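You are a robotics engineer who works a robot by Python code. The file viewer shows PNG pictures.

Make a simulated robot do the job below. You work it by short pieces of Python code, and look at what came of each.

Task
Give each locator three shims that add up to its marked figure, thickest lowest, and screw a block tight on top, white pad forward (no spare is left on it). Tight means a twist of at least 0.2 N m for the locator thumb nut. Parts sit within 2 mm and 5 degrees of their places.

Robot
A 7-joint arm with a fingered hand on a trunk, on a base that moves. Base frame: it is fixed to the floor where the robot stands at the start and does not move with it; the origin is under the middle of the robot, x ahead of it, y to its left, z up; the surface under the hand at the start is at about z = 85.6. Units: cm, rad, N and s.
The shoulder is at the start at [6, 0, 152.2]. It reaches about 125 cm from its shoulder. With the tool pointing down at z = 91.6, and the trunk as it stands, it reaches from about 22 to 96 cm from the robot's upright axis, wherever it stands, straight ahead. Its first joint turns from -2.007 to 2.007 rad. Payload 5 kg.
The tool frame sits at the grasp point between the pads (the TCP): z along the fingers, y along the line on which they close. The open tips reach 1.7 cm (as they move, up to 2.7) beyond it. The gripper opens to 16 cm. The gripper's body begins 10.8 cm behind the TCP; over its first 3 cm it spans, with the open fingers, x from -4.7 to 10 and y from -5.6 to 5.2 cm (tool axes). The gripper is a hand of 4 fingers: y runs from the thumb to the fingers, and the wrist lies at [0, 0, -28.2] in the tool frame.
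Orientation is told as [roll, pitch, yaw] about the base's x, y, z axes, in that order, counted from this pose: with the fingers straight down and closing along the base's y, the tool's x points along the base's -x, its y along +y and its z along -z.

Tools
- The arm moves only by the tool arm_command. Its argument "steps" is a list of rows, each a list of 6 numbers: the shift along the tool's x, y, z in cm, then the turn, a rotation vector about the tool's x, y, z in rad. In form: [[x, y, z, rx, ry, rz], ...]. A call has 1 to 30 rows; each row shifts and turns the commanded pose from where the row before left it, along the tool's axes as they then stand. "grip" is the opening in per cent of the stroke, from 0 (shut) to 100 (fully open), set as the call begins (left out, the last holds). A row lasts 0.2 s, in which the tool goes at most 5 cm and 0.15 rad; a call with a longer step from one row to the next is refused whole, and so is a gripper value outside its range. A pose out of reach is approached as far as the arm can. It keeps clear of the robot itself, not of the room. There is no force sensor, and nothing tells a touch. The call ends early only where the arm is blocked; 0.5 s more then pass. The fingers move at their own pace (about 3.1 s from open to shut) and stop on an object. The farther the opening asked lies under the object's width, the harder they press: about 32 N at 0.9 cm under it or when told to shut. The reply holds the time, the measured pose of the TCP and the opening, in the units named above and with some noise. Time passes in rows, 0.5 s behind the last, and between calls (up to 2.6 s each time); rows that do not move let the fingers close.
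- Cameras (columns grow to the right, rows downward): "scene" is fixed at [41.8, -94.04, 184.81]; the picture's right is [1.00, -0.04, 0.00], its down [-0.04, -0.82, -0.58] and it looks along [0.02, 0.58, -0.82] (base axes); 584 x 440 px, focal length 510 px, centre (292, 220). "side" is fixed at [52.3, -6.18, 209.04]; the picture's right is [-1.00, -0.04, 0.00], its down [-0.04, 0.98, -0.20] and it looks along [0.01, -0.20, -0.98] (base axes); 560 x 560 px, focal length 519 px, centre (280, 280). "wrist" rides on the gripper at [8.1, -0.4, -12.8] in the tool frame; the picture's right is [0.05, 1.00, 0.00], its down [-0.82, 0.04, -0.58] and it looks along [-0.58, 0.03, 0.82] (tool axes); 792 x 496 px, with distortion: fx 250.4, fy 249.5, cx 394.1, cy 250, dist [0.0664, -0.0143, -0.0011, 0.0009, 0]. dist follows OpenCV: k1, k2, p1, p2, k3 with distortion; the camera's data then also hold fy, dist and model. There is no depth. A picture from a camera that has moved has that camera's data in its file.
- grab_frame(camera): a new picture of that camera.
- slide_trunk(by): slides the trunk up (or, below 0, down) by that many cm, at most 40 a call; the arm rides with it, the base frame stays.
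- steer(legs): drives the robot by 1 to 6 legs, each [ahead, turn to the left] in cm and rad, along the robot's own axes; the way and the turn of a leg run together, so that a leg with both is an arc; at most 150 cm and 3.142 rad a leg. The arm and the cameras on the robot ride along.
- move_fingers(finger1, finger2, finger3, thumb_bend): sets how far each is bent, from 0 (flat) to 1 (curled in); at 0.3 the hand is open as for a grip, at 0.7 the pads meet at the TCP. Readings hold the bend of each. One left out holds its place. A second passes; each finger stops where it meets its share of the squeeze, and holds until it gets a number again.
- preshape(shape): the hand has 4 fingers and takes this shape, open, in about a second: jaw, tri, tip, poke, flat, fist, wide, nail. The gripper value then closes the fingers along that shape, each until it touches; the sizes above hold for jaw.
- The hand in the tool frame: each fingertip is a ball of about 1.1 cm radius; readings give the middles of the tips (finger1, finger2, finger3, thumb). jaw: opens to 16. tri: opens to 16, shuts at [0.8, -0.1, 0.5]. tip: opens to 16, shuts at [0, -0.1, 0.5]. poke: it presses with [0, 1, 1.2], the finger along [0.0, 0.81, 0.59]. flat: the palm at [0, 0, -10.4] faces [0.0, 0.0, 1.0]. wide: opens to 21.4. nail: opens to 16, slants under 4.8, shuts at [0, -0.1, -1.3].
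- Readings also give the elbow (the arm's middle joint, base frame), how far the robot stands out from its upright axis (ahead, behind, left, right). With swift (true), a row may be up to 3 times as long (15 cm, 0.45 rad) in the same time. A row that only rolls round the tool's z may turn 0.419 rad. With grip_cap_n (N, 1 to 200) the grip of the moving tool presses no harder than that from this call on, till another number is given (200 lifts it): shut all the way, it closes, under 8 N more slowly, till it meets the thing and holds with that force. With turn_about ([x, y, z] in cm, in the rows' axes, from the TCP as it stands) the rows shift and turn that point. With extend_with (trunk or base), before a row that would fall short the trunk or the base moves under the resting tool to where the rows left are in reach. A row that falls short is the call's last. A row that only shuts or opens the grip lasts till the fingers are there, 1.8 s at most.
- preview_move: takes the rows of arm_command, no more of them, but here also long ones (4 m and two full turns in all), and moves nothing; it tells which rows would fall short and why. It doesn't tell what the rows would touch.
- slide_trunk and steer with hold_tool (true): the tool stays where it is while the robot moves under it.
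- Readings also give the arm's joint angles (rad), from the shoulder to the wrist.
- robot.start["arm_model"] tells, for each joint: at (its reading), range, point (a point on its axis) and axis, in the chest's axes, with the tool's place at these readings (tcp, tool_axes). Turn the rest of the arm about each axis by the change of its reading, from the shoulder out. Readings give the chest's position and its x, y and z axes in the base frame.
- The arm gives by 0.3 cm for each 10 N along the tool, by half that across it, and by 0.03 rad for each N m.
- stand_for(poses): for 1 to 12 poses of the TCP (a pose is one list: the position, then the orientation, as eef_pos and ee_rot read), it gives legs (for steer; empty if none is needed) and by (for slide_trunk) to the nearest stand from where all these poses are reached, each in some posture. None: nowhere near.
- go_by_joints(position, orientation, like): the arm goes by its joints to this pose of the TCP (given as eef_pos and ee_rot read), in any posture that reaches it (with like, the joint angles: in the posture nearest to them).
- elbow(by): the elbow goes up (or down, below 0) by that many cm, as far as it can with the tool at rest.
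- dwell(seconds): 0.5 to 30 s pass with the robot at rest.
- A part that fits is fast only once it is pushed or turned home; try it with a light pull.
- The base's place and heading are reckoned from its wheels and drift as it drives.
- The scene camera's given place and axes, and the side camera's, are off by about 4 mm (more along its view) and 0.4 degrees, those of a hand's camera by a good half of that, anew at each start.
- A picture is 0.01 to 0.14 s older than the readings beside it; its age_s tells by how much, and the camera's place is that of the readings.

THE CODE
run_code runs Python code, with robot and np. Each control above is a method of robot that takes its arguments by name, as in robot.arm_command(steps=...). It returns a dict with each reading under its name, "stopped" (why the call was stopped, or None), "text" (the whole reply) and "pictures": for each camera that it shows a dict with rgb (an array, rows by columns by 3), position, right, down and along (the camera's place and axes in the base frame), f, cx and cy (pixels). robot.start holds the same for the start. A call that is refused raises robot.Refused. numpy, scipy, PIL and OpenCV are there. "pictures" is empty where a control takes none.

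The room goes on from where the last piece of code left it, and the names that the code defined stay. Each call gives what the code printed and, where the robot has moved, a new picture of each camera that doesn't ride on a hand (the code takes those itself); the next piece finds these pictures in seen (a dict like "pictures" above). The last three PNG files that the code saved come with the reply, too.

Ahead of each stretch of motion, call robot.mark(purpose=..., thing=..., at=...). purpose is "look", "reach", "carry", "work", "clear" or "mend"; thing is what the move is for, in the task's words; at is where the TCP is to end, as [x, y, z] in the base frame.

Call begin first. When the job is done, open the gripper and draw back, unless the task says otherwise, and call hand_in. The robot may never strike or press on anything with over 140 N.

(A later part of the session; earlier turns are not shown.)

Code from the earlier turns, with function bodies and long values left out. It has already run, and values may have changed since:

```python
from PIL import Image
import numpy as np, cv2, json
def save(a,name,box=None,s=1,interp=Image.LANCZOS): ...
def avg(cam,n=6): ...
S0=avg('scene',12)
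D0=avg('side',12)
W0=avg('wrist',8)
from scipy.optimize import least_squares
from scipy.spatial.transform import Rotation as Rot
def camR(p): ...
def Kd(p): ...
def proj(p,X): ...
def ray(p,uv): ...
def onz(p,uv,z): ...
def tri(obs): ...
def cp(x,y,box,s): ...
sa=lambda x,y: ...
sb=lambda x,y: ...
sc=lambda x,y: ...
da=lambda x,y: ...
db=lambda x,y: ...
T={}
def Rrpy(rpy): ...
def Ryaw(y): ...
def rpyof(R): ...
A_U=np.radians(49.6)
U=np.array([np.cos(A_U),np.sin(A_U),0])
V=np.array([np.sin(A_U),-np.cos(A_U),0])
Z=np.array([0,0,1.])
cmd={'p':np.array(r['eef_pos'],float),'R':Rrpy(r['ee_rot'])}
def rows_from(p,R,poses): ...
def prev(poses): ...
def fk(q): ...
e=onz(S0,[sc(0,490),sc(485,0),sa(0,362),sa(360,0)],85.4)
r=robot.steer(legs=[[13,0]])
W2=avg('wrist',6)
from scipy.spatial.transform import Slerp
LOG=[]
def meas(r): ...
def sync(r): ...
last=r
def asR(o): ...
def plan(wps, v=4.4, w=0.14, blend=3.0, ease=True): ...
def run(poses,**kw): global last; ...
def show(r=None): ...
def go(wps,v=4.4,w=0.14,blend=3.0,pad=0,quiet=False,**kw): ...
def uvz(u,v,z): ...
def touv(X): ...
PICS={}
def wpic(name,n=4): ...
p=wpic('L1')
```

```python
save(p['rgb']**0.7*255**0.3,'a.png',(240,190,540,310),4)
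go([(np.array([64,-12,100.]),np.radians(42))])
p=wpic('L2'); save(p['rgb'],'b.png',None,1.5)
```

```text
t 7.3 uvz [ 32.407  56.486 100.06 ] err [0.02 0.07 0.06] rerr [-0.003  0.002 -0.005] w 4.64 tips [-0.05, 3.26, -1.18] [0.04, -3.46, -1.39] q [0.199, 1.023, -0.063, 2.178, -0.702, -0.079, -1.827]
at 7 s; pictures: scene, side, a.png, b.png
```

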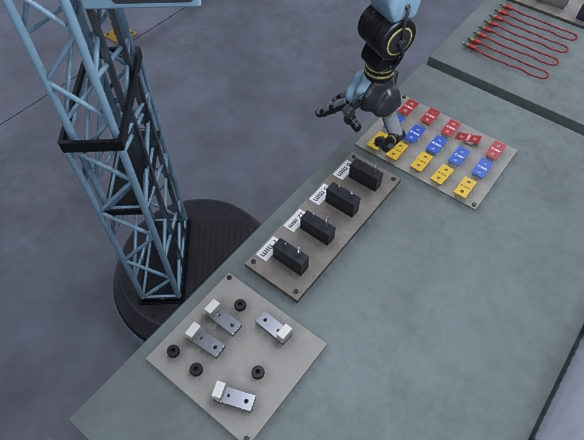

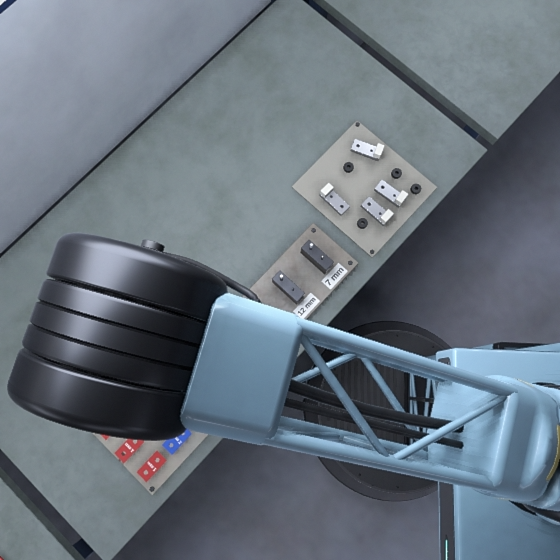

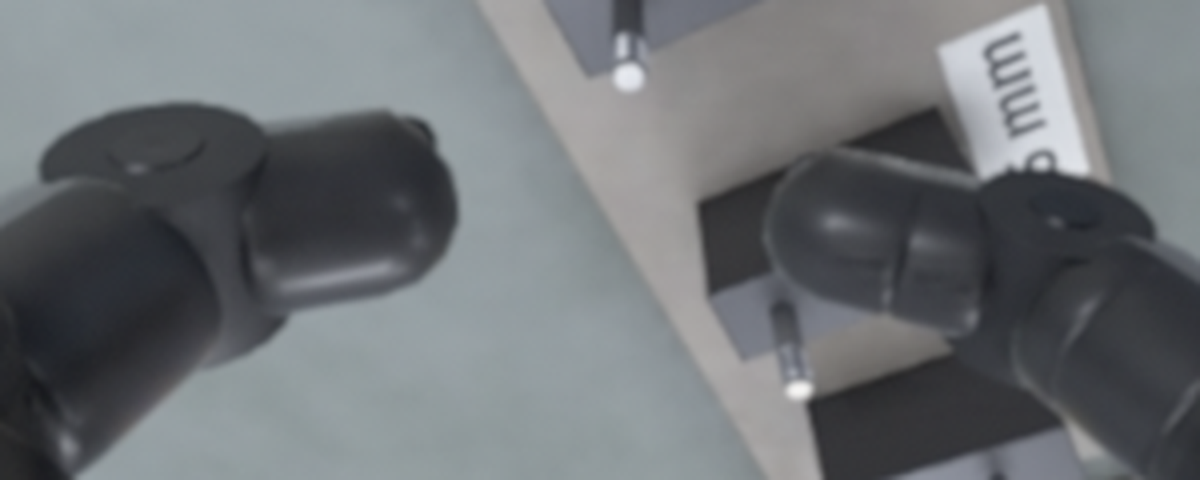

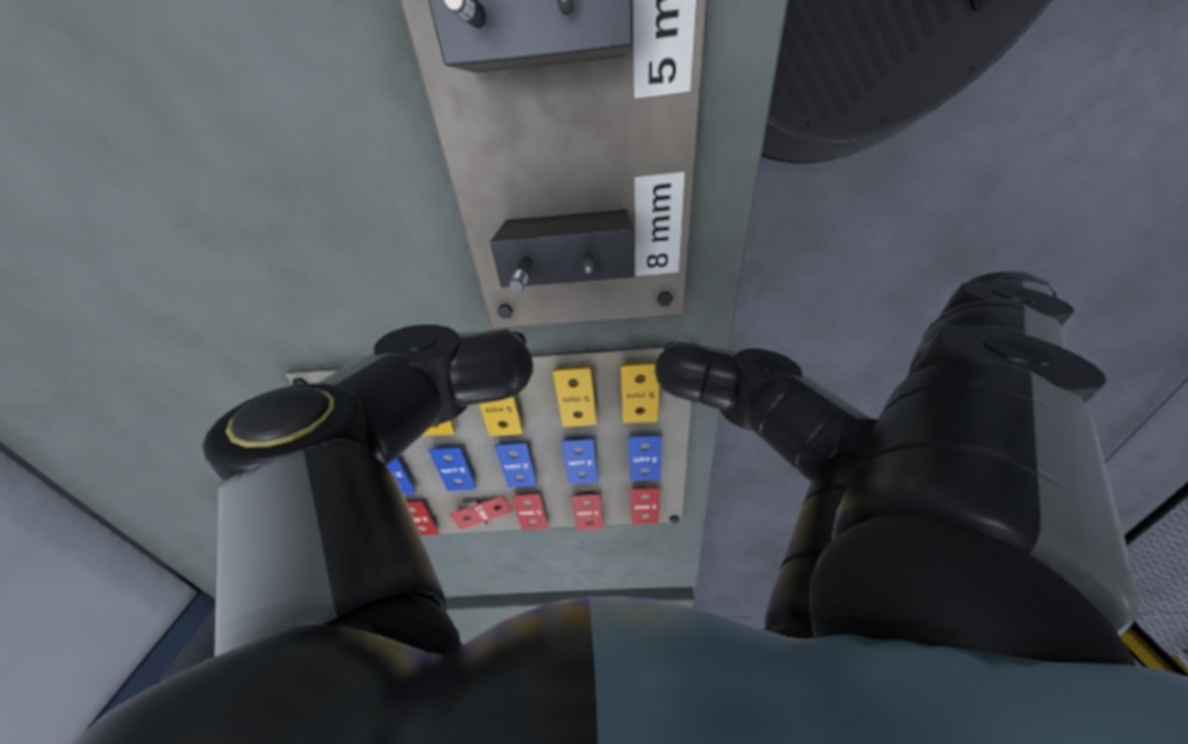

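```python
def toolcam(p):
    q=dict(p); R=p['R']; q['position']=R.T@(p['position']-p['tcp'])
    for k in('right','down','along'): q[k]=R.T@p[k]
    return q
def onx(p,uv,x):
    v=ray(p,uv); t=(x-p['position'][0])/v[:,0]; return p['position']+v*t[:,None]
for n in('L1','L2'):
    q=toolcam(PICS[n]); print(q['position'],q['right'],q['down'],q['along']); print(proj(q,PICS[n]['tips']))
q=toolcam(PICS['L1'])
za=lambda x,y:cp(x,y,(240,190),4)
print('thumb hub',onx(q,[za(155,148)],1.3),'finger hub',onx(q,[za(1066,207)],1.1),'nail',onx(q,[za(430,122)],0.4))
p=PICS['L2']
save(p['rgb'],'a.png',(250,220,480,370),5)
save(p['rgb'],'b.png',(310,110,470,230),7)
save(PICS['L1']['rgb'],'c.png',(240,0,520,220),4)
```

```text
[  8.152  -0.341 -12.88 ] [0.05  0.999 0.002] [-0.814  0.042 -0.579] [-0.578  0.027  0.816]
[[654.125 209.383]
 [445.857 251.361]
 [588.666 294.906]
 [328.731 244.321]]
[  8.184  -0.375 -12.825] [ 0.051  0.999 -0.001] [-0.815  0.041 -0.578] [-0.577  0.03   0.816]
[[650.971 211.93 ]
 [450.026 252.347]
 [589.194 299.405]
 [330.824 248.291]]
thumb hub [[ 1.3   -5.945 -1.606]] finger hub [[ 1.1    5.894 -1.753]] nail [[ 0.4   -2.914  1.055]]
at 7 s; pictures: a.png, b.png, c.png
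```

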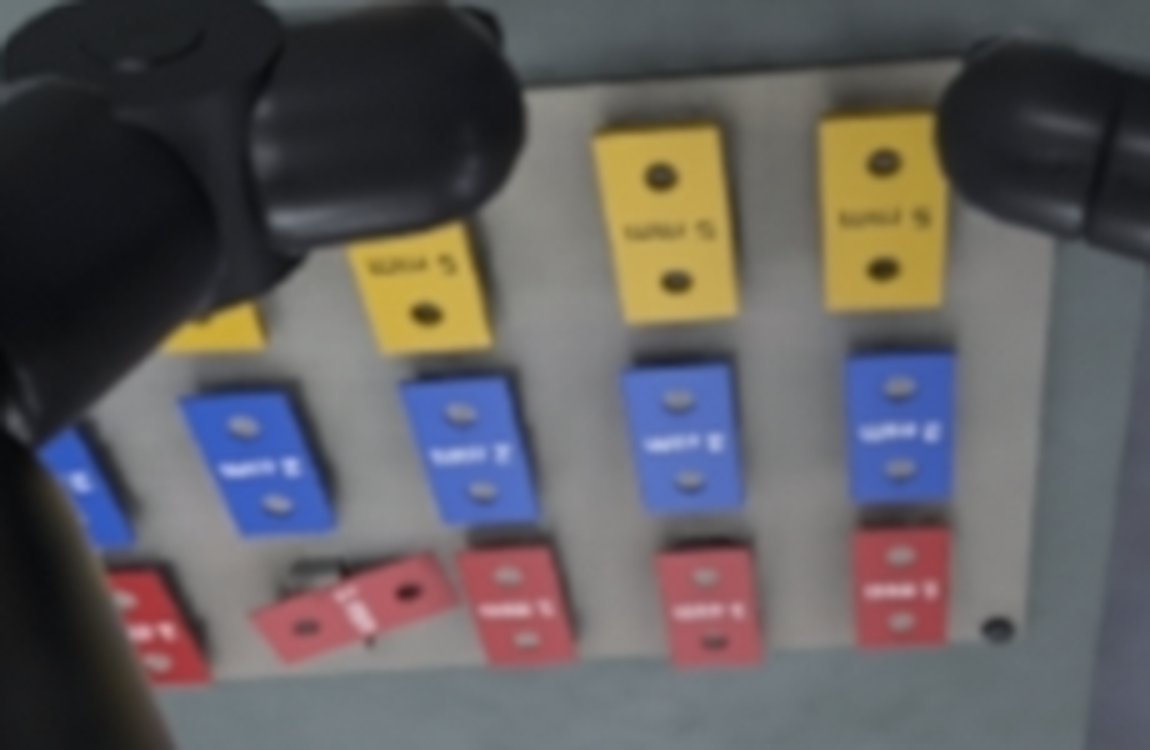

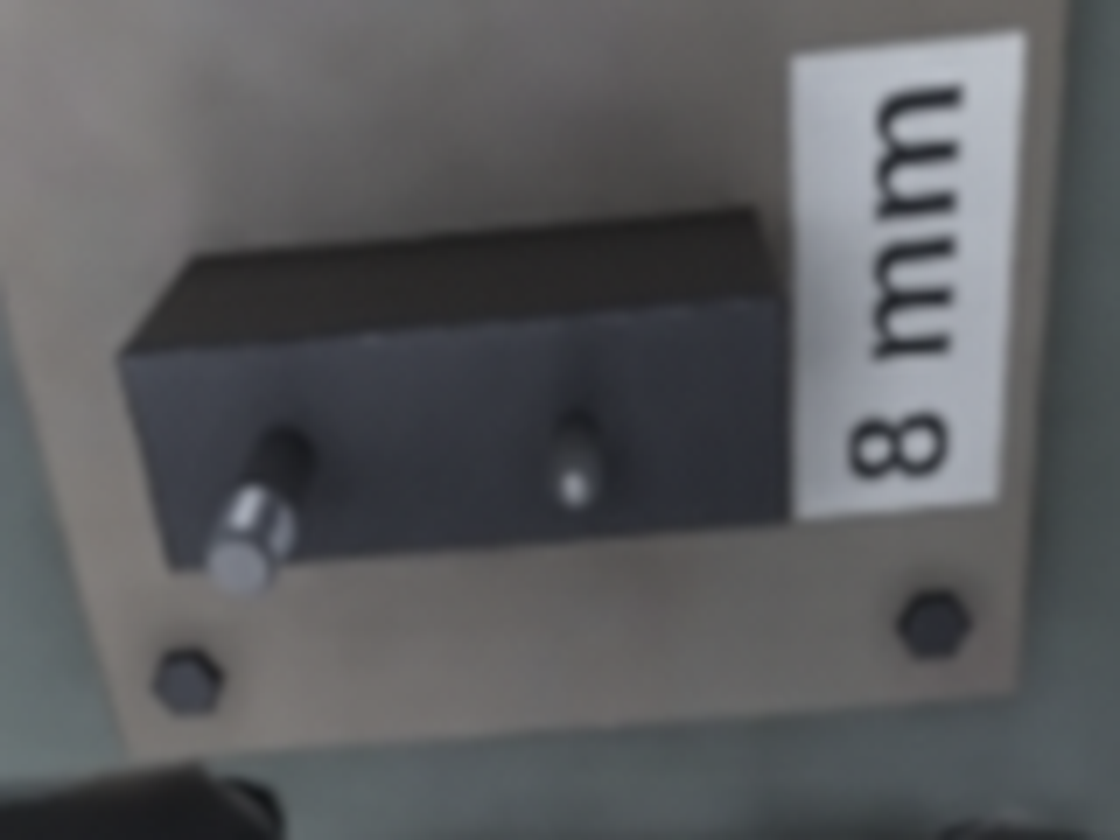

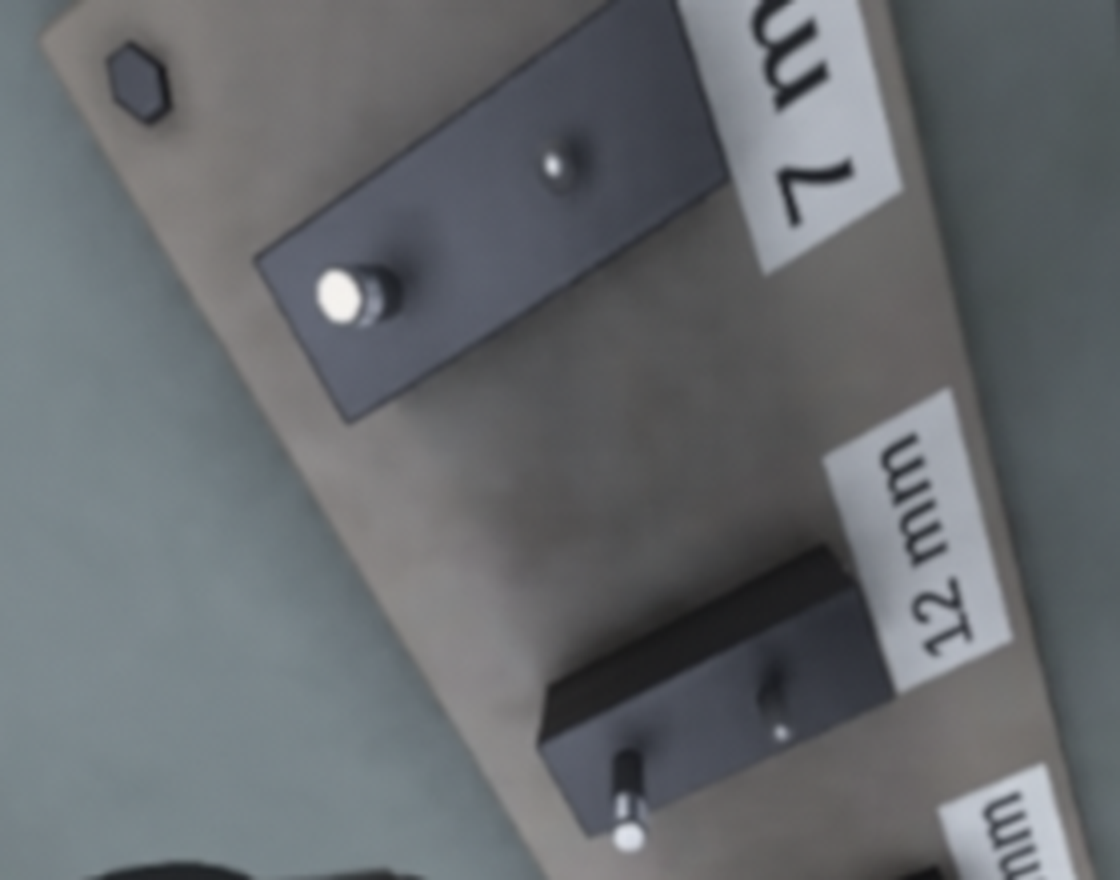

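```python
r=robot.preshape(shape='tip'); last=r
go([(uvz(42,53.2,99.5),np.radians(48)),(uvz(44.9,52.8,92.5),A_U)],grip=27,pad=2)
print(last['text'])
p=wpic('Y1'); save(p['rgb'],'a.png',None,1.5)
```

```text
t 10.1 uvz [45.022 52.67  92.65 ] err [-0.02   0.178  0.15 ] rerr [-0.002 -0.007  0.   ] w 6.62 tips [0.0, 3.73, 0.6] [0.09, -5.17, 0.46] q [-0.042, 1.183, -0.042, 2.002, -0.658, -0.061, -1.751]
t: 10.1
eef_pos: [69.29, 0.15, 92.65]
ee_rot: [-0.006, -0.003, 0.866]
width: 6.62
shape: tip
bend: [0.02, 0.57, 0.02, 0.49]
fingertips: [[2.97, 12.31, -1.39], [0.0, 3.73, 0.6], [-3.01, 12.34, -1.47], [0.09, -5.17, 0.46]]
joint angles: [-0.042, 1.183, -0.042, 2.002, -0.658, -0.061, -1.751]
elbow: [66.87, 1.77, 167.24]
joints allow a turn about the tool's z of: [6.283, -2.443]
trunk travel left (down, up): [-87.7, 11.3]
robot x, y, heading: [12.82, -0.05, -0.002]
stands out: [64.3, 31.0, 35.0, 35.0]
chest position: [13.05, 0.07, 152.18]
chest axes: [[1.0, 0.0019, -0.0001], [-0.0019, 1.0, -0.0001], [0.0001, 0.0001, 1.0]]
at 10 s; pictures: scene, side, a.png
```

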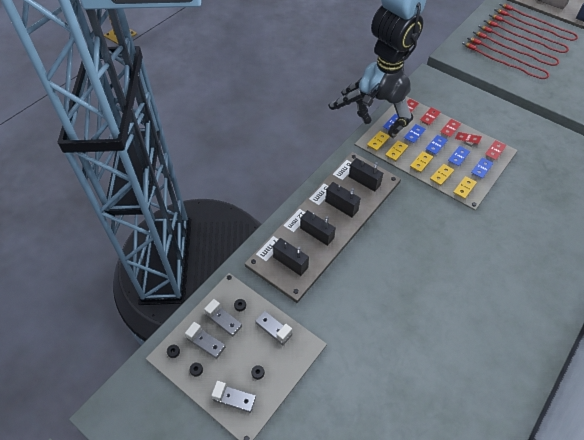

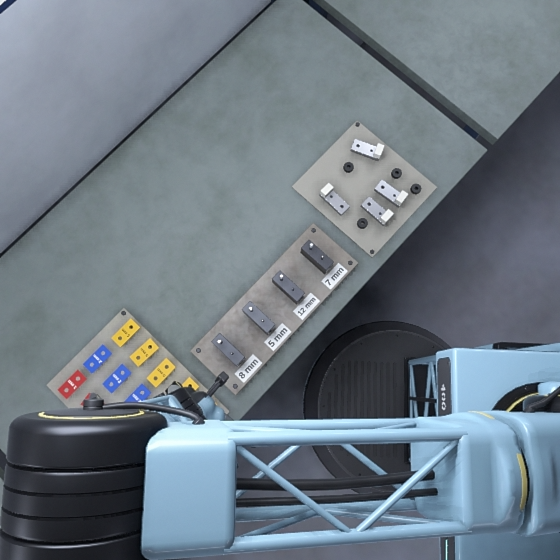

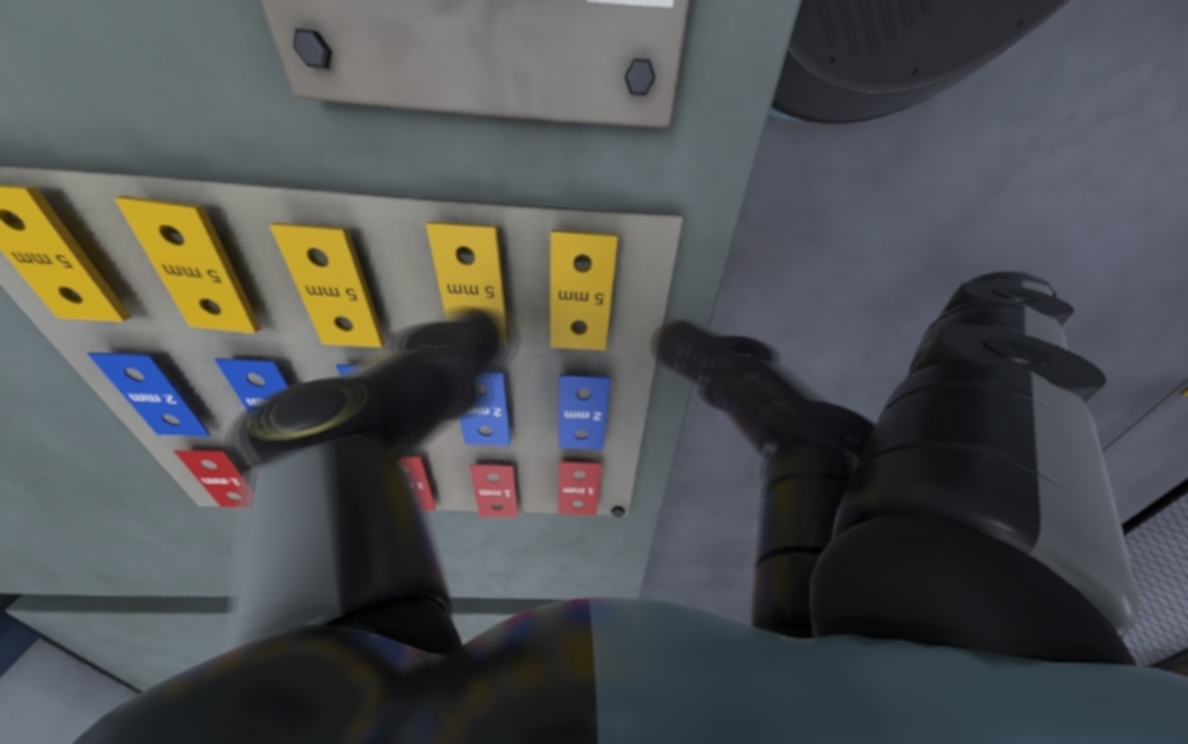

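```python
last=robot.dwell(seconds=0.5); show()
p=wpic('Y1',6); save(p['rgb'],'a.png',None,1.5)
save(p['rgb']**0.75*255**0.25,'b.png',(260,130,540,360),4)
q=toolcam(p); print(q['position'],q['along'],proj(q,p['tips']))
```

```text
t 11.0 uvz [45.037 52.671 92.63 ] err [-0.01   0.188  0.13 ] rerr [-0.002 -0.004 -0.001] w 4.34 tips [0.04, 2.9, 0.62] [0.05, -3.48, 0.37] q [-0.044, 1.183, -0.042, 2.002, -0.658, -0.061, -1.751]
[  7.961  -0.343 -12.786] [-0.577  0.029  0.816] [[649.9   207.205]
 [439.722 231.302]
 [591.319 297.098]
 [335.67  228.74 ]]
at 11 s; pictures: scene, side, a.png, b.png
```

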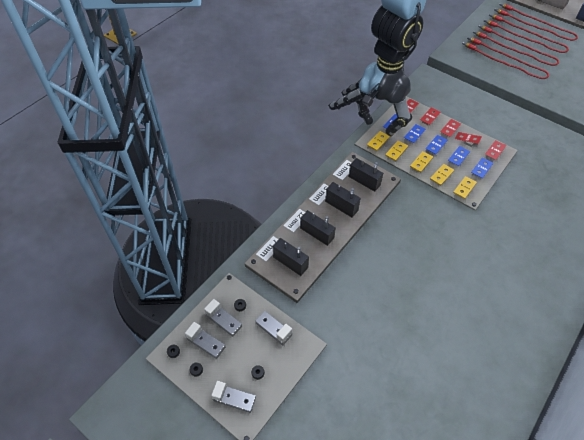

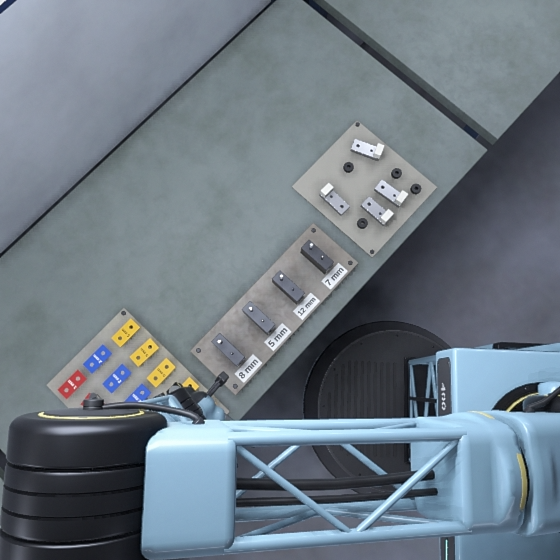

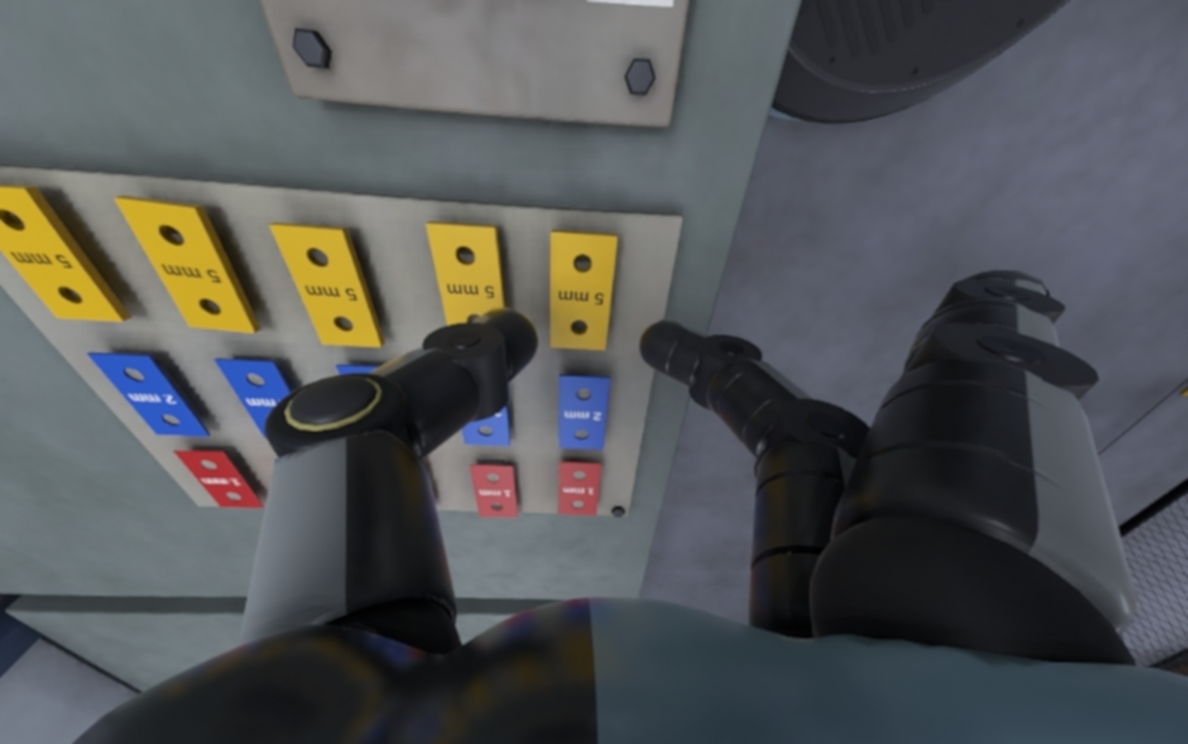

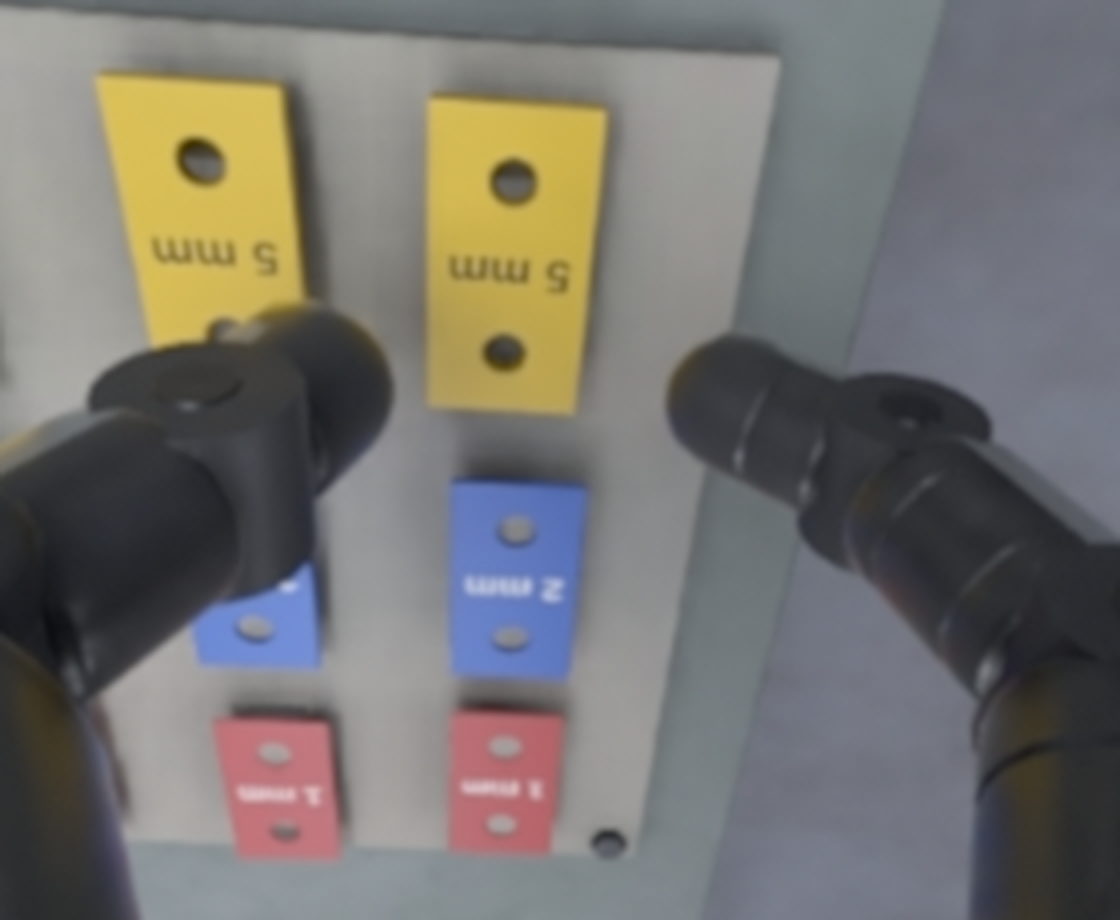

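```python
from scipy.ndimage import map_coordinates, gaussian_filter
for i in range(5):
    w=robot.grab_frame(camera='wrist')['pictures']['wrist']; print(w['position'],w['along'],w['right'],w['age_s'])
def samp(img,uv):
    return np.stack([map_coordinates(img[...,c],[uv[...,1]-0.5,uv[...,0]-0.5],order=1,mode='nearest') for c in range(img.shape[2])],-1)
def find_edges(img,uv,nrm,rng=2.5,sign=0,thr=4.0):
    # strongest step along the normal; img HxWxC
    t=np.arange(-rng-1,rng+1.01,0.25)
    tan=np.c_[-nrm[:,1],nrm[:,0]]
    s=0
    for o in(-0.6,0,0.6): s=s+samp(img,uv[:,None,:]+t[None,:,None]*nrm[:,None,:]+o*tan[:,None,:])/3
    g=(s[:,8:]-s[:,:-8])/2; tt=t[4:-4]
    m=np.linalg.norm(g,axis=2) if sign==0 else sign*g[...,0]
    i=np.argmax(m,1); ok=(i>0)&(i<len(tt)-1); n=np.arange(len(uv)); pk=m[n,i]
    wgt=np.clip(m-0.6*pk[:,None],0,None)*(np.abs(tt[None]-tt[i][:,None])<1.6)
    d=(wgt*tt).sum(1)/(wgt.sum(1)+1e-9)
    return d,ok&(pk>thr),pk
def seg(a,b,n=10,m=0.1):
    a=np.array(a,float);b=np.array(b,float); t=np.linspace(m,1-m,n)[:,None]
    return a+(b-a)*t,np.tile((b-a)/np.linalg.norm(b-a),(n,1))
def circ(c,r,n=16,a0=0,a1=2*np.pi):
    a=a0+(a1-a0)*(np.arange(n)+0.5)/n
    return np.array(c,float)+r*np.c_[np.cos(a),np.sin(a),0*a],np.c_[-np.sin(a),np.cos(a),0*a]
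def cat(l): return np.vstack([a for a,b in l]),np.vstack([b for a,b in l])
def pnorm(p,X,Tn):
    a=proj(p,X); b=proj(p,X+0.01*Tn); t=b-a; t/=np.linalg.norm(t,axis=1,keepdims=True); return a,np.c_[-t[:,1],t[:,0]]
def overlay(p,pts,name,box,s=4,gam=0.75,extra=None):
    im=Image.fromarray((np.clip(p['rgb'],0,255)**gam*255**(1-gam)).astype(np.uint8)).crop(box); im=np.array(im.resize((int(im.width*s),int(im.height*s)),Image.BICUBIC))
    for P_,col in((pts,(0,255,0)),(extra,(255,0,255))):
        if P_ is None: continue
        for u,v in P_:
            if abs(u)<5000 and abs(v)<5000: cv2.circle(im,(int(round((u-box[0])*s-.5)),int(round((v-box[1])*s-.5))),1,col,-1)
    if name: Image.fromarray(im).save(name)
    return im
p=PICS['Y1']; zb=lambda x,y:cp(x,y,(260,130),4); zl=lambda x,y:cp(x,y,(250,220),5); z15=lambda x,y:(x/1.5,y/1.5); zm=lambda x,y:cp(x,y,(310,110),7)
L2=PICS['L2'];L1=PICS['L1']
for k,a,b in[('y1a',zb(513,182),zl(884,162)),('y1b',zb(503,353),zl(883,268)),('b1a',zb(516,529),zl(899,386)),('b1b',zb(510,636),zl(900,468)),('r1a',zb(505,746),zl(901,555)),('r1b',zb(500,824),zl(901,622)),('y2a',zb(201,161),zl(660,176)),
  ('bolt',zb(607,844),zl(997,629)),('tray c',zb(634,857),zl(1022,639)),('pb1',z15(640,76),zm(934,626)),('pb2',z15(311,47),zm(186,683)),('pc1',z15(671,127),zm(1015,690)),('pc2',z15(295,97),zm(130,757))]:
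    X,e=tri([(p,a),(L2,b)]); print(k,touv(X),e)
```

```text
[ 64.34  -6.09 105.41] [ 0.356  0.457 -0.815] [-0.793  0.609 -0.005] 0.027
[ 64.34  -6.09 105.41] [ 0.356  0.457 -0.815] [-0.793  0.609 -0.005] 0.027
[ 64.34  -6.09 105.41] [ 0.356  0.457 -0.815] [-0.793  0.609 -0.005] 0.027
[ 64.34  -6.09 105.41] [ 0.356  0.457 -0.815] [-0.793  0.609 -0.005] 0.027
[ 64.34  -6.09 105.41] [ 0.356  0.457 -0.815] [-0.793  0.609 -0.005] 0.027
y1a [43.529 53.147 86.518] [array([ 0.137, -0.036]), array([-0.079,  0.029])]
y1b [47.234 53.219 86.421] [array([ 0.243, -0.083]), array([-0.144,  0.066])]
b1a [52.325 52.761 86.004] [array([ 0.18 , -0.082]), array([-0.111,  0.065])]
b1b [55.724 52.784 86.254] [array([ 0.166, -0.108]), array([-0.101,  0.084])]
r1a [60.234 52.774 86.127] [array([ 0.173, -0.194]), array([-0.101,  0.146])]
r1b [63.437 52.827 86.453] [array([ 0.047, -0.093]), array([-0.024,  0.069])]
y2a [43.462 58.976 86.541] [array([ 0.094, -0.053]), array([-0.048,  0.038])]
bolt [65.777 49.27  85.352] [array([ 0.217, -0.268]), array([-0.134,  0.207])]
tray c [67.117 48.219 84.895] [array([ 0.147, -0.144]), array([-0.096,  0.114])]
pb1 [36.252 51.227 86.671] [array([-0.199,  0.031]), array([ 0.103, -0.019])]
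pb2 [36.2   63.331 86.673] [array([-0.028,  0.014]), array([ 0.011, -0.009])]
pc1 [37.786 49.706 86.095] [array([-0.987,  0.076]), array([ 0.54 , -0.057])]
pc2 [37.715 64.753 86.22 ] [array([ 0.691, -0.38 ]), array([-0.283,  0.262])]
at 11 s; pictures: none, as the robot has not moved
```

```python
ref=PICS['Y1']; print(ref['position'],ref['along'],ref['right'])
g0=ref['rgb'][130:235,20:460].mean(2).astype(np.float32)
for i in range(3):
    last=robot.dwell(seconds=0.5); show()
    w=wpic('tmp',2); q=toolcam(w)
    wm=np.eye(2,3,dtype=np.float32); cc,wm=cv2.findTransformECC(g0,w['rgb'][130:235,20:460].mean(2).astype(np.float32),wm,cv2.MOTION_TRANSLATION)
    print('   cam',w['position'],w['along'],w['right'],'tool',q['position'],q['along'],q['right'],'shift',wm[:,2],last['chest position'])
```

```text
[ 64.34  -6.09 105.41] [ 0.356  0.457 -0.815] [-0.793  0.609 -0.005]
t 11.5 uvz [45.035 52.685 92.63 ] err [0.    0.178 0.13 ] rerr [-0.002 -0.004 -0.001] w 4.28 tips [0.02, 3.22, 0.58] [-0.01, -3.44, 0.43] q [-0.044, 1.183, -0.042, 2.002, -0.658, -0.061, -1.751]
   cam [ 64.34  -6.09 105.41] [ 0.356  0.457 -0.815] [-0.793  0.609 -0.005] tool [  7.96   -0.329 -12.786] [-0.578  0.029  0.816] [ 0.05   0.999 -0.   ] shift [0.249 0.131] [13.05, 0.07, 152.18]
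t 12.0 uvz [45.029 52.677 92.63 ] err [-0.01   0.178  0.13 ] rerr [-0.002 -0.004 -0.001] w 4.28 tips [0.02, 3.22, 0.58] [-0.01, -3.44, 0.43] q [-0.044, 1.183, -0.042, 2.002, -0.658, -0.061, -1.751]
   cam [ 64.33  -6.09 105.41] [ 0.356  0.457 -0.815] [-0.793  0.609 -0.005] tool [  7.96   -0.329 -12.786] [-0.577  0.029  0.816] [ 0.05   0.999 -0.   ] shift [0.22  0.139] [13.05, 0.07, 152.18]
t 12.5 uvz [45.035 52.685 92.63 ] err [0.    0.178 0.13 ] rerr [-0.002 -0.004 -0.001] w 4.28 tips [0.02, 3.22, 0.58] [-0.01, -3.44, 0.43] q [-0.044, 1.183, -0.042, 2.002, -0.658, -0.061, -1.751]
   cam [ 64.34  -6.09 105.41] [ 0.356  0.457 -0.815] [-0.793  0.609 -0.005] tool [  7.96   -0.329 -12.786] [-0.578  0.029  0.816] [ 0.05   0.999 -0.   ] shift [0.239 0.113] [13.05, 0.07, 152.18]
at 13 s; pictures: scene, side
```

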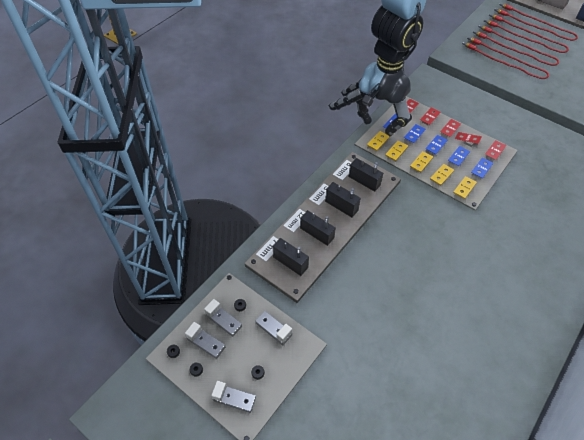

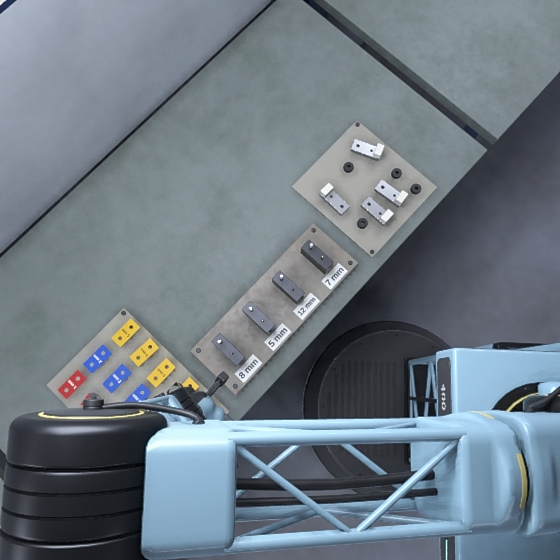

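```python
from scipy.ndimage import label, binary_dilation, binary_opening
PICS['Y1']=wpic('Y1',6)
HE=np.zeros(6)
def cal(p,he=None):
    he=HE if he is None else he
    q=dict(p); R=camR(p); q['position']=p['position']+R.T@he[:3]
    R2=Rot.from_rotvec(he[3:]).as_matrix()@R; q['right'],q['down'],q['along']=R2; return q
def fmask(p,thr=72):
    if 'fm' not in p:
        d=binary_opening(p['rgb'].max(2)<thr,iterations=2); l,n=label(d); ids=set(l[-3].ravel())-{0}
        p['fm']=binary_dilation(np.isin(l,list(ids)),iterations=4)
    return p['fm']
def chan(p,col):
    k='ch'+col
    if k not in p:
        a=p['rgb'];R_,G,B=a[...,0],a[...,1],a[...,2]
        p[k]={'y':(R_+G)/2-B,'b':B-(R_+G)/2,'r':R_-(G+B)/2}[col][...,None]
    return p[k]
def inimg(uv,m=5): return (uv[:,0]>m)&(uv[:,0]<792-m)&(uv[:,1]>m)&(uv[:,1]<496-m)
def shim_curves(L,W,hr,hs):
    c=[(L/2,-W/2,0),(L/2,W/2,0),(-L/2,W/2,0),(-L/2,-W/2,0)]
    l=[seg(c[i],c[(i+1)%4],8 if i%2==0 else 14) for i in range(4)]
    for sx in(-1,1):
        X,Tn=circ((sx*hs/2,0,0),hr,14); l.append((X,-Tn))
    return cat(l)
def place(XT,pos,R): return XT[0]@R.T+pos,XT[1]@R.T
def Rz(a): return Rot.from_rotvec([0,0,a]).as_matrix()
def observe(p,q,X,Tn,img,sign,rng,thr,mask=True):
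    a,n=pnorm(q,X,Tn); ok=inimg(a); a_=np.clip(a,1,[790,494])
    d,o,pk=find_edges(img,a_,n,rng,sign,thr); ok&=o
    e=a_+n*d[:,None]
    if mask: ok&=~fmask(p)[np.clip(e[:,1].astype(int),0,495),np.clip(e[:,0].astype(int),0,791)]
    return e,n,ok
TH={'y':0.5,'b':0.2,'r':0.1}
SH={}
for c,u in(('y',45.3),('b',54.0),('r',61.85)):
    for i in range(5):
        if (c,i)==('r',3): continue
        SH[c+str(i+1)]=None
# start values from the fixed side camera, shifted into the wrist camera's frame
sp={'y1':((888,568),(831,626)),'y2':((799,480),(745,539)),'y3':((683,384),(627,441)),'y4':((599,284),(541,338)),'y5':((505,185),(450,241)),
'b1':((763,714),(706,775)),'b2':((660,613),(603,672)),'b3':((560,513),(504,570)),'b4':((463,413),(405,470)),'b5':((364,316),(309,373)),
'r1':((637,850),(579,912)),'r2':((525,757),(467,817)),'r3':((435,643),(377,703)),'r5':((239,442),(181,499))}
for k,(a,b) in sp.items():
    h=touv(onz(D0,[da(*a),da(*b)],86.3+TH[k[0]])); SH[k]=np.r_[h.mean(0)[:2],np.arctan2(-(h[1,1]-h[0,1]),h[1,0]-h[0,0])]
off=np.array([45.37,53.18])-SH['y1'][:2]
for k in SH: SH[k][:2]+=off
keys=list(SH); views=['L2','Y1','L1']
x0=np.r_[HE,86.0,6.6,3.0,0.45,3.6,np.concatenate([SH[k] for k in keys])]
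def model(x,j):
    k=keys[j]; s=x[11+3*j:14+3*j]
    return place(shim_curves(*x[7:11]),uvz(s[0],s[1],x[6]+TH[k[0]]),Rz(A_U+s[2]))
x=x0.copy()
for rng in(5,4,2.5,2,2):
    obs=[]
    for vn in views:
        p=PICS[vn]; q=cal(p,x[:6])
        for j,k in enumerate(keys):
            if vn=='L1' and k[0]!='y': continue
            X,Tn=model(x,j); e,n,ok=observe(p,q,X,Tn,chan(p,k[0]),-1,rng,6)
            if rng>3: ok[44:]=False
            if ok.sum()>8: obs.append((vn,j,e,n,ok))
    def res(x):
        qs={vn:cal(PICS[vn],x[:6]) for vn in views}; M=[model(x,j)[0] for j in range(len(keys))]
        return np.concatenate([((proj(qs[vn],M[j][ok])-e[ok])*n[ok]).sum(1) for vn,j,e,n,ok in obs]+[x[:3]/0.2*3,x[3:6]/0.004*3,(x[6:]-x0[6:])*0.3])
    s=least_squares(res,x,loss='soft_l1',f_scale=0.3,max_nfev=15); x=s.x
    print(rng,len(s.fun),np.median(np.abs(s.fun)),x[:11])
for j,k in enumerate(keys): print(k,x[11+3*j:14+3*j])
p=PICS['Y1']; overlay(p,np.vstack([proj(cal(p,x[:6]),model(x,j)[0]) for j in range(len(keys))]),'a.png',(160,130,460,360),4,extra=np.vstack([e[ok] for vn,j,e,n,ok in obs if vn=='Y1']));
```

```text
5 1152 0.1390914985910593 [-0.003  0.053  0.121  0.001  0.     0.    86.228  6.462  3.23   0.45   3.6  ]
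4 1170 0.14672338745058705 [ 0.001  0.135  0.02   0.001 -0.     0.    86.357  6.459  3.228  0.45   3.6  ]
2.5 1849 0.1889560529751755 [-0.006  0.31   0.016  0.003 -0.     0.004 86.548  6.46   3.225  0.424  3.581]
2 1854 0.1887574617940933 [-0.006  0.331  0.016  0.003 -0.     0.005 86.566  6.46   3.225  0.424  3.582]
2 1853 0.188940840935832 [-0.006  0.328  0.016  0.003 -0.     0.005 86.563  6.46   3.225  0.424  3.582]
y1 [45.523 53.179 -0.015]
y2 [45.509 58.876  0.006]
y3 [46.126 65.951  0.003]
y4 [45.583 72.207 -0.055]
y5 [45.411 78.735  0.005]
b1 [54.087 52.747  0.002]
b2 [54.082 59.355  0.005]
b3 [54.051 65.96   0.001]
b4 [54.117 72.552  0.001]
b5 [54.165 79.147  0.002]
r1 [62.092 52.732 -0.001]
r2 [62.747 59.318  0.001]
r3 [62.062 65.934 -0.004]
r5 [62.161 79.149  0.001]
at 13 s; pictures: a.png
```

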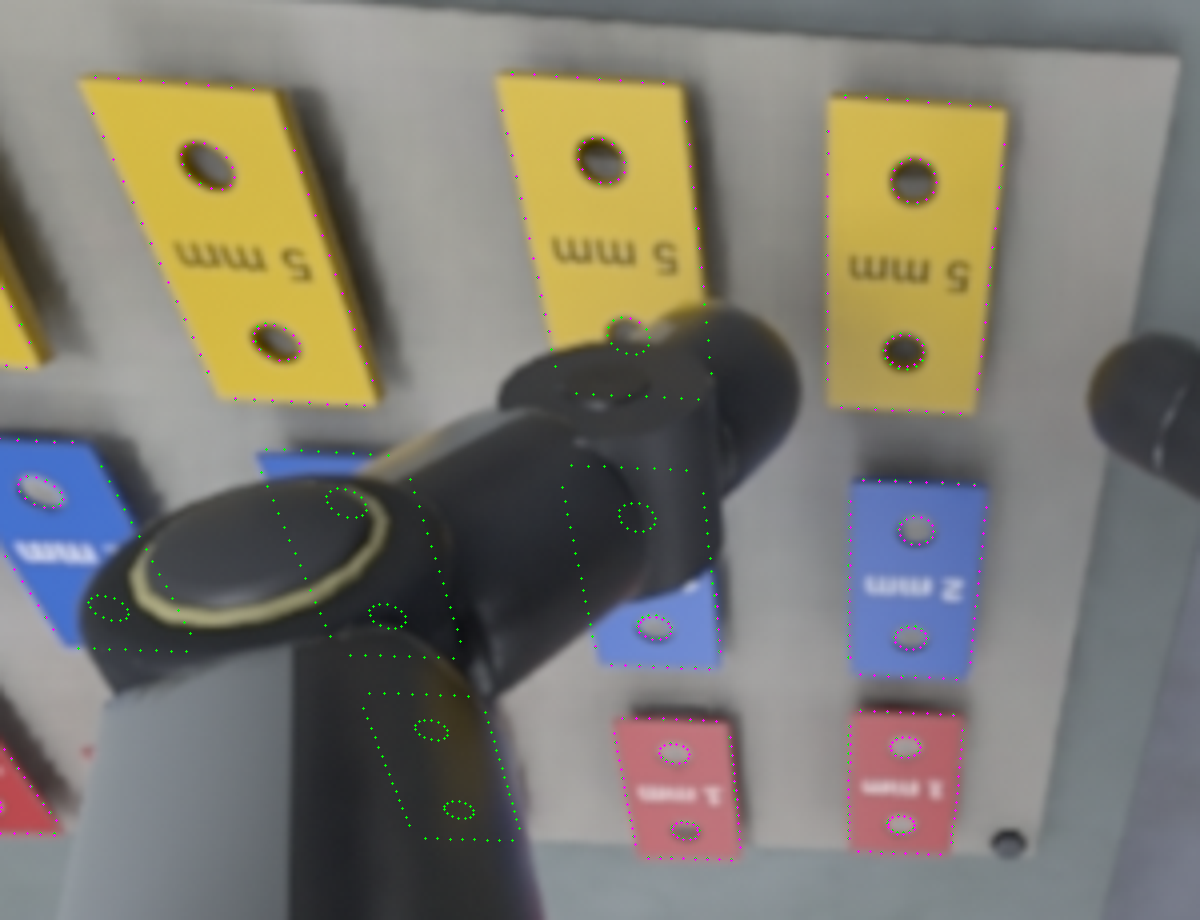

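```python
XS=x.copy()
W2['tcp'],W2['R']=np.array([38.64,-51.74,118.41]),Rrpy([-0.001,0.002,0.003]); W2['tips']=np.array([[3.01,12.39,-1.51],[-0.02,8.97,0.73],[-2.99,12.46,-1.5],[0.02,-9.39,0.39]]); PICS['W2']=W2
def nominal():
    return dict(position=np.array([8.1,-0.4,-12.8]),right=np.array([0.0505,0.9987,0.]),down=np.array([-0.8155,0.0415,-0.577]),along=np.array([-0.5765,0.0295,0.8165]),f=250.4,fy=249.5,cx=394.1,cy=250,dist=W0['dist'])
for n in('W2','L1','L2','Y1'):
    q=toolcam(PICS[n]); print(n,q['position'],q['right'],q['down'],q['along'])
def ball_sil(q,c,r,a0,a1,n=24):
    d=c-q['position']; D=np.linalg.norm(d); d=d/D
    e1=q['right']-d*(q['right']@d); e1/=np.linalg.norm(e1); e2=np.cross(d,e1)
    a=np.radians(np.linspace(a0,a1,n)); rr=r*np.sqrt(1-(r/D)**2); cc=c-d*r*r/D
    return cc+rr*(np.cos(a)[:,None]*e1+np.sin(a)[:,None]*e2),-np.sin(a)[:,None]*e1+np.cos(a)[:,None]*e2
N=nominal(); ims=[]
for vn,i,a0,a1 in[('Y1',3,-100,45),('Y1',1,130,280),('L1',3,-30,80),('L1',1,110,220),('L2',3,-30,80),('L2',1,110,220),('W2',3,-110,10),('W2',1,160,280)]:
    p=PICS[vn]; c0=p['tips'][i]; z=np.r_[0,0,1.3 if i==3 else 1.05]; d=c0-N['position']; d/=np.linalg.norm(d)
    e1=N['right']-d*(N['right']@d); e1/=np.linalg.norm(e1); e2=np.cross(d,e1)
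    f=lambda z:ball_sil(N,c0+e1*z[0]+e2*z[1],z[2],a0,a1)
    for rng in(5,3,2):
        e,n,ok=observe(p,N,*f(z),p['rgb'].mean(2,keepdims=True),-1,rng,3,mask=False)
        s=least_squares(lambda z:((proj(N,f(z)[0])-e)*n).sum(1)[ok],z,loss='soft_l1',f_scale=0.2); z=s.x
    print(vn,i,c0,z,ok.sum(),np.abs(s.fun).mean())
    c=proj(N,c0)[0].astype(int); ims.append(overlay(p,proj(N,f(z)[0]),None,(c[0]-35,c[1]-35,c[0]+35,c[1]+35),4,0.6,extra=proj(N,c0)))
Image.fromarray(np.vstack([np.hstack(ims[0::2]),np.hstack(ims[1::2])])).save('a.png')
```

```text
W2 [  8.127  -0.339 -12.843] [ 0.051  0.999 -0.001] [-0.815  0.041 -0.577] [-0.577  0.03   0.816]
L1 [  8.152  -0.341 -12.88 ] [0.05  0.999 0.002] [-0.814  0.042 -0.579] [-0.578  0.027  0.816]
L2 [  8.184  -0.375 -12.825] [ 0.051  0.999 -0.001] [-0.815  0.041 -0.578] [-0.577  0.03   0.816]
Y1 [  7.96   -0.329 -12.786] [ 0.05   0.999 -0.   ] [-0.815  0.041 -0.578] [-0.578  0.029  0.816]
Y1 3 [-0.01 -3.44  0.43] [ 0.11  -0.233  1.252] 24 0.12972705281727392
Y1 1 [0.02 3.22 0.58] [ 0.196 -0.264  1.025] 24 0.07933255070955451
L1 3 [ 0.06 -3.64 -1.18] [ 0.16  -0.177  1.254] 24 0.09840949545755244
L1 1 [-0.02  2.99 -1.27] [1.48  0.373 2.324] 13 0.5350362981057281
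L2 3 [ 0.04 -3.46 -1.39] [ 0.061 -0.195  1.234] 24 0.09248768359295602
L2 1 [-0.05  3.26 -1.18] [ 1.04  -0.128  1.82 ] 15 0.6637905753816583
W2 3 [ 0.02 -9.39  0.39] [ 0.111 -0.198  1.321] 24 0.11272223461879083
W2 1 [-0.02  8.97  0.73] [0.653 0.44  1.698] 18 0.5388479143476413
at 13 s; pictures: a.png
```

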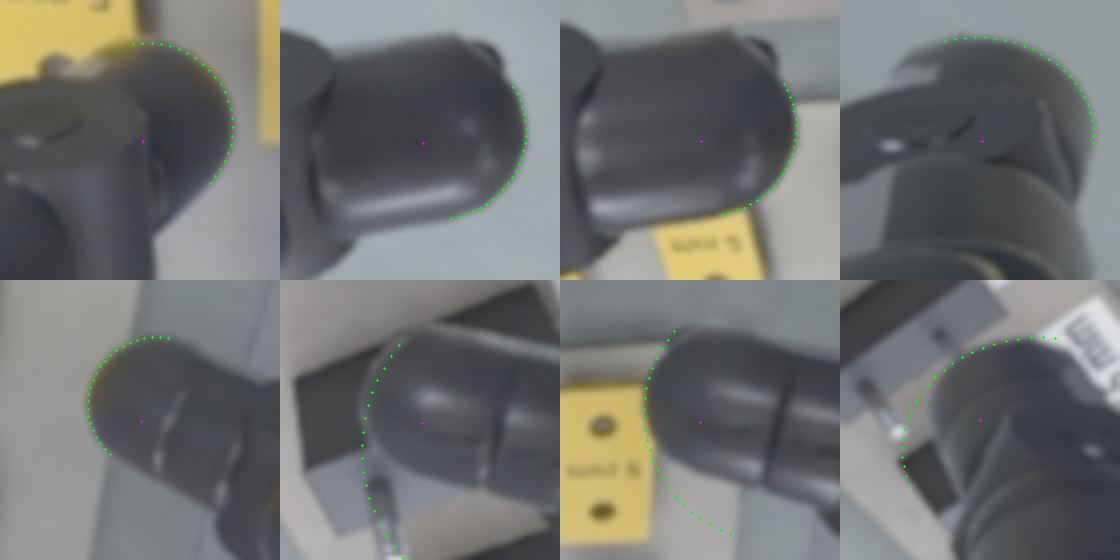

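```python
TIPOBS=[(np.array(c),o) for c,o in[([-0.01,-3.44,0.43],(0.11,-0.233)),([0.02,3.22,0.58],(0.196,-0.264)),([0.06,-3.64,-1.18],(0.16,-0.177)),([0.04,-3.46,-1.39],(0.061,-0.195)),([0.02,-9.39,0.39],(0.111,-0.198))]]
tipuv=[]
for c0,o in TIPOBS:
    d=c0-N['position']; d/=np.linalg.norm(d); e1=N['right']-d*(N['right']@d); e1/=np.linalg.norm(e1); e2=np.cross(d,e1); tipuv.append(proj(N,c0+e1*o[0]+e2*o[1])[0])
tipuv=np.array(tipuv); tipX=np.array([c for c,o in TIPOBS])
zc=lambda x,y:cp(x,y,(240,0),4)
print('loc7 top',touv(onz(cal(L1,XS[:6]),[zc(255,261),zc(349,425),zc(730,178)],91.45)))
print('loc8 top',touv(onz(cal(L2,XS[:6]),[zm(120,355),zm(170,572),zm(793,520),zm(778,293)],91.45)))
print('lab8',touv(onz(cal(L2,XS[:6]),[zm(792,54),zm(1026,31),zm(997,497),zm(798,520)],86.6)))
print('lab12',touv(onz(cal(L1,XS[:6]),[zc(823,458),zc(949,387),zc(1012,638),zc(898,693)],86.6)))
print('studs',touv(onz(cal(L1,XS[:6]),[zc(339,296),zc(629,836)],95.0)),touv(onz(cal(L2,XS[:6]),[zm(238,566)],95.0)))
print('pins',touv(onz(cal(L1,XS[:6]),[zc(553,165),zc(781,733)],93.4)),touv(onz(cal(L2,XS[:6]),[zm(574,490)],93.4)))
save(W2['rgb']**0.75*255**0.25,'a.png',(420,100,620,280),5)
save(L1['rgb']**0.75*255**0.25,'b.png',(360,130,520,350),5)
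```

```text
loc7 top [[ 0.298 61.895 91.45 ]
 [ 3.054 61.873 91.45 ]
 [ 3.017 53.866 91.45 ]]
loc8 top [[30.218 61.904 91.45 ]
 [32.935 61.927 91.45 ]
 [32.884 53.901 91.45 ]
 [30.134 54.048 91.45 ]]
lab8 [[28.4   53.438 86.6  ]
 [28.419 50.379 86.6  ]
 [34.66  50.37  86.6  ]
 [34.756 53.408 86.6  ]]
lab12 [[ 8.641 53.322 86.6  ]
 [ 8.616 50.291 86.6  ]
 [14.875 50.275 86.6  ]
 [14.928 53.355 86.6  ]]
studs [[ 1.638 60.094 95.   ]
 [11.755 60.076 95.   ]] [[31.549 60.171 95.   ]]
pins [[ 1.656 56.461 93.4  ]
 [11.749 56.464 93.4  ]] [[31.572 56.555 93.4  ]]
at 13 s; pictures: a.png, b.png
```

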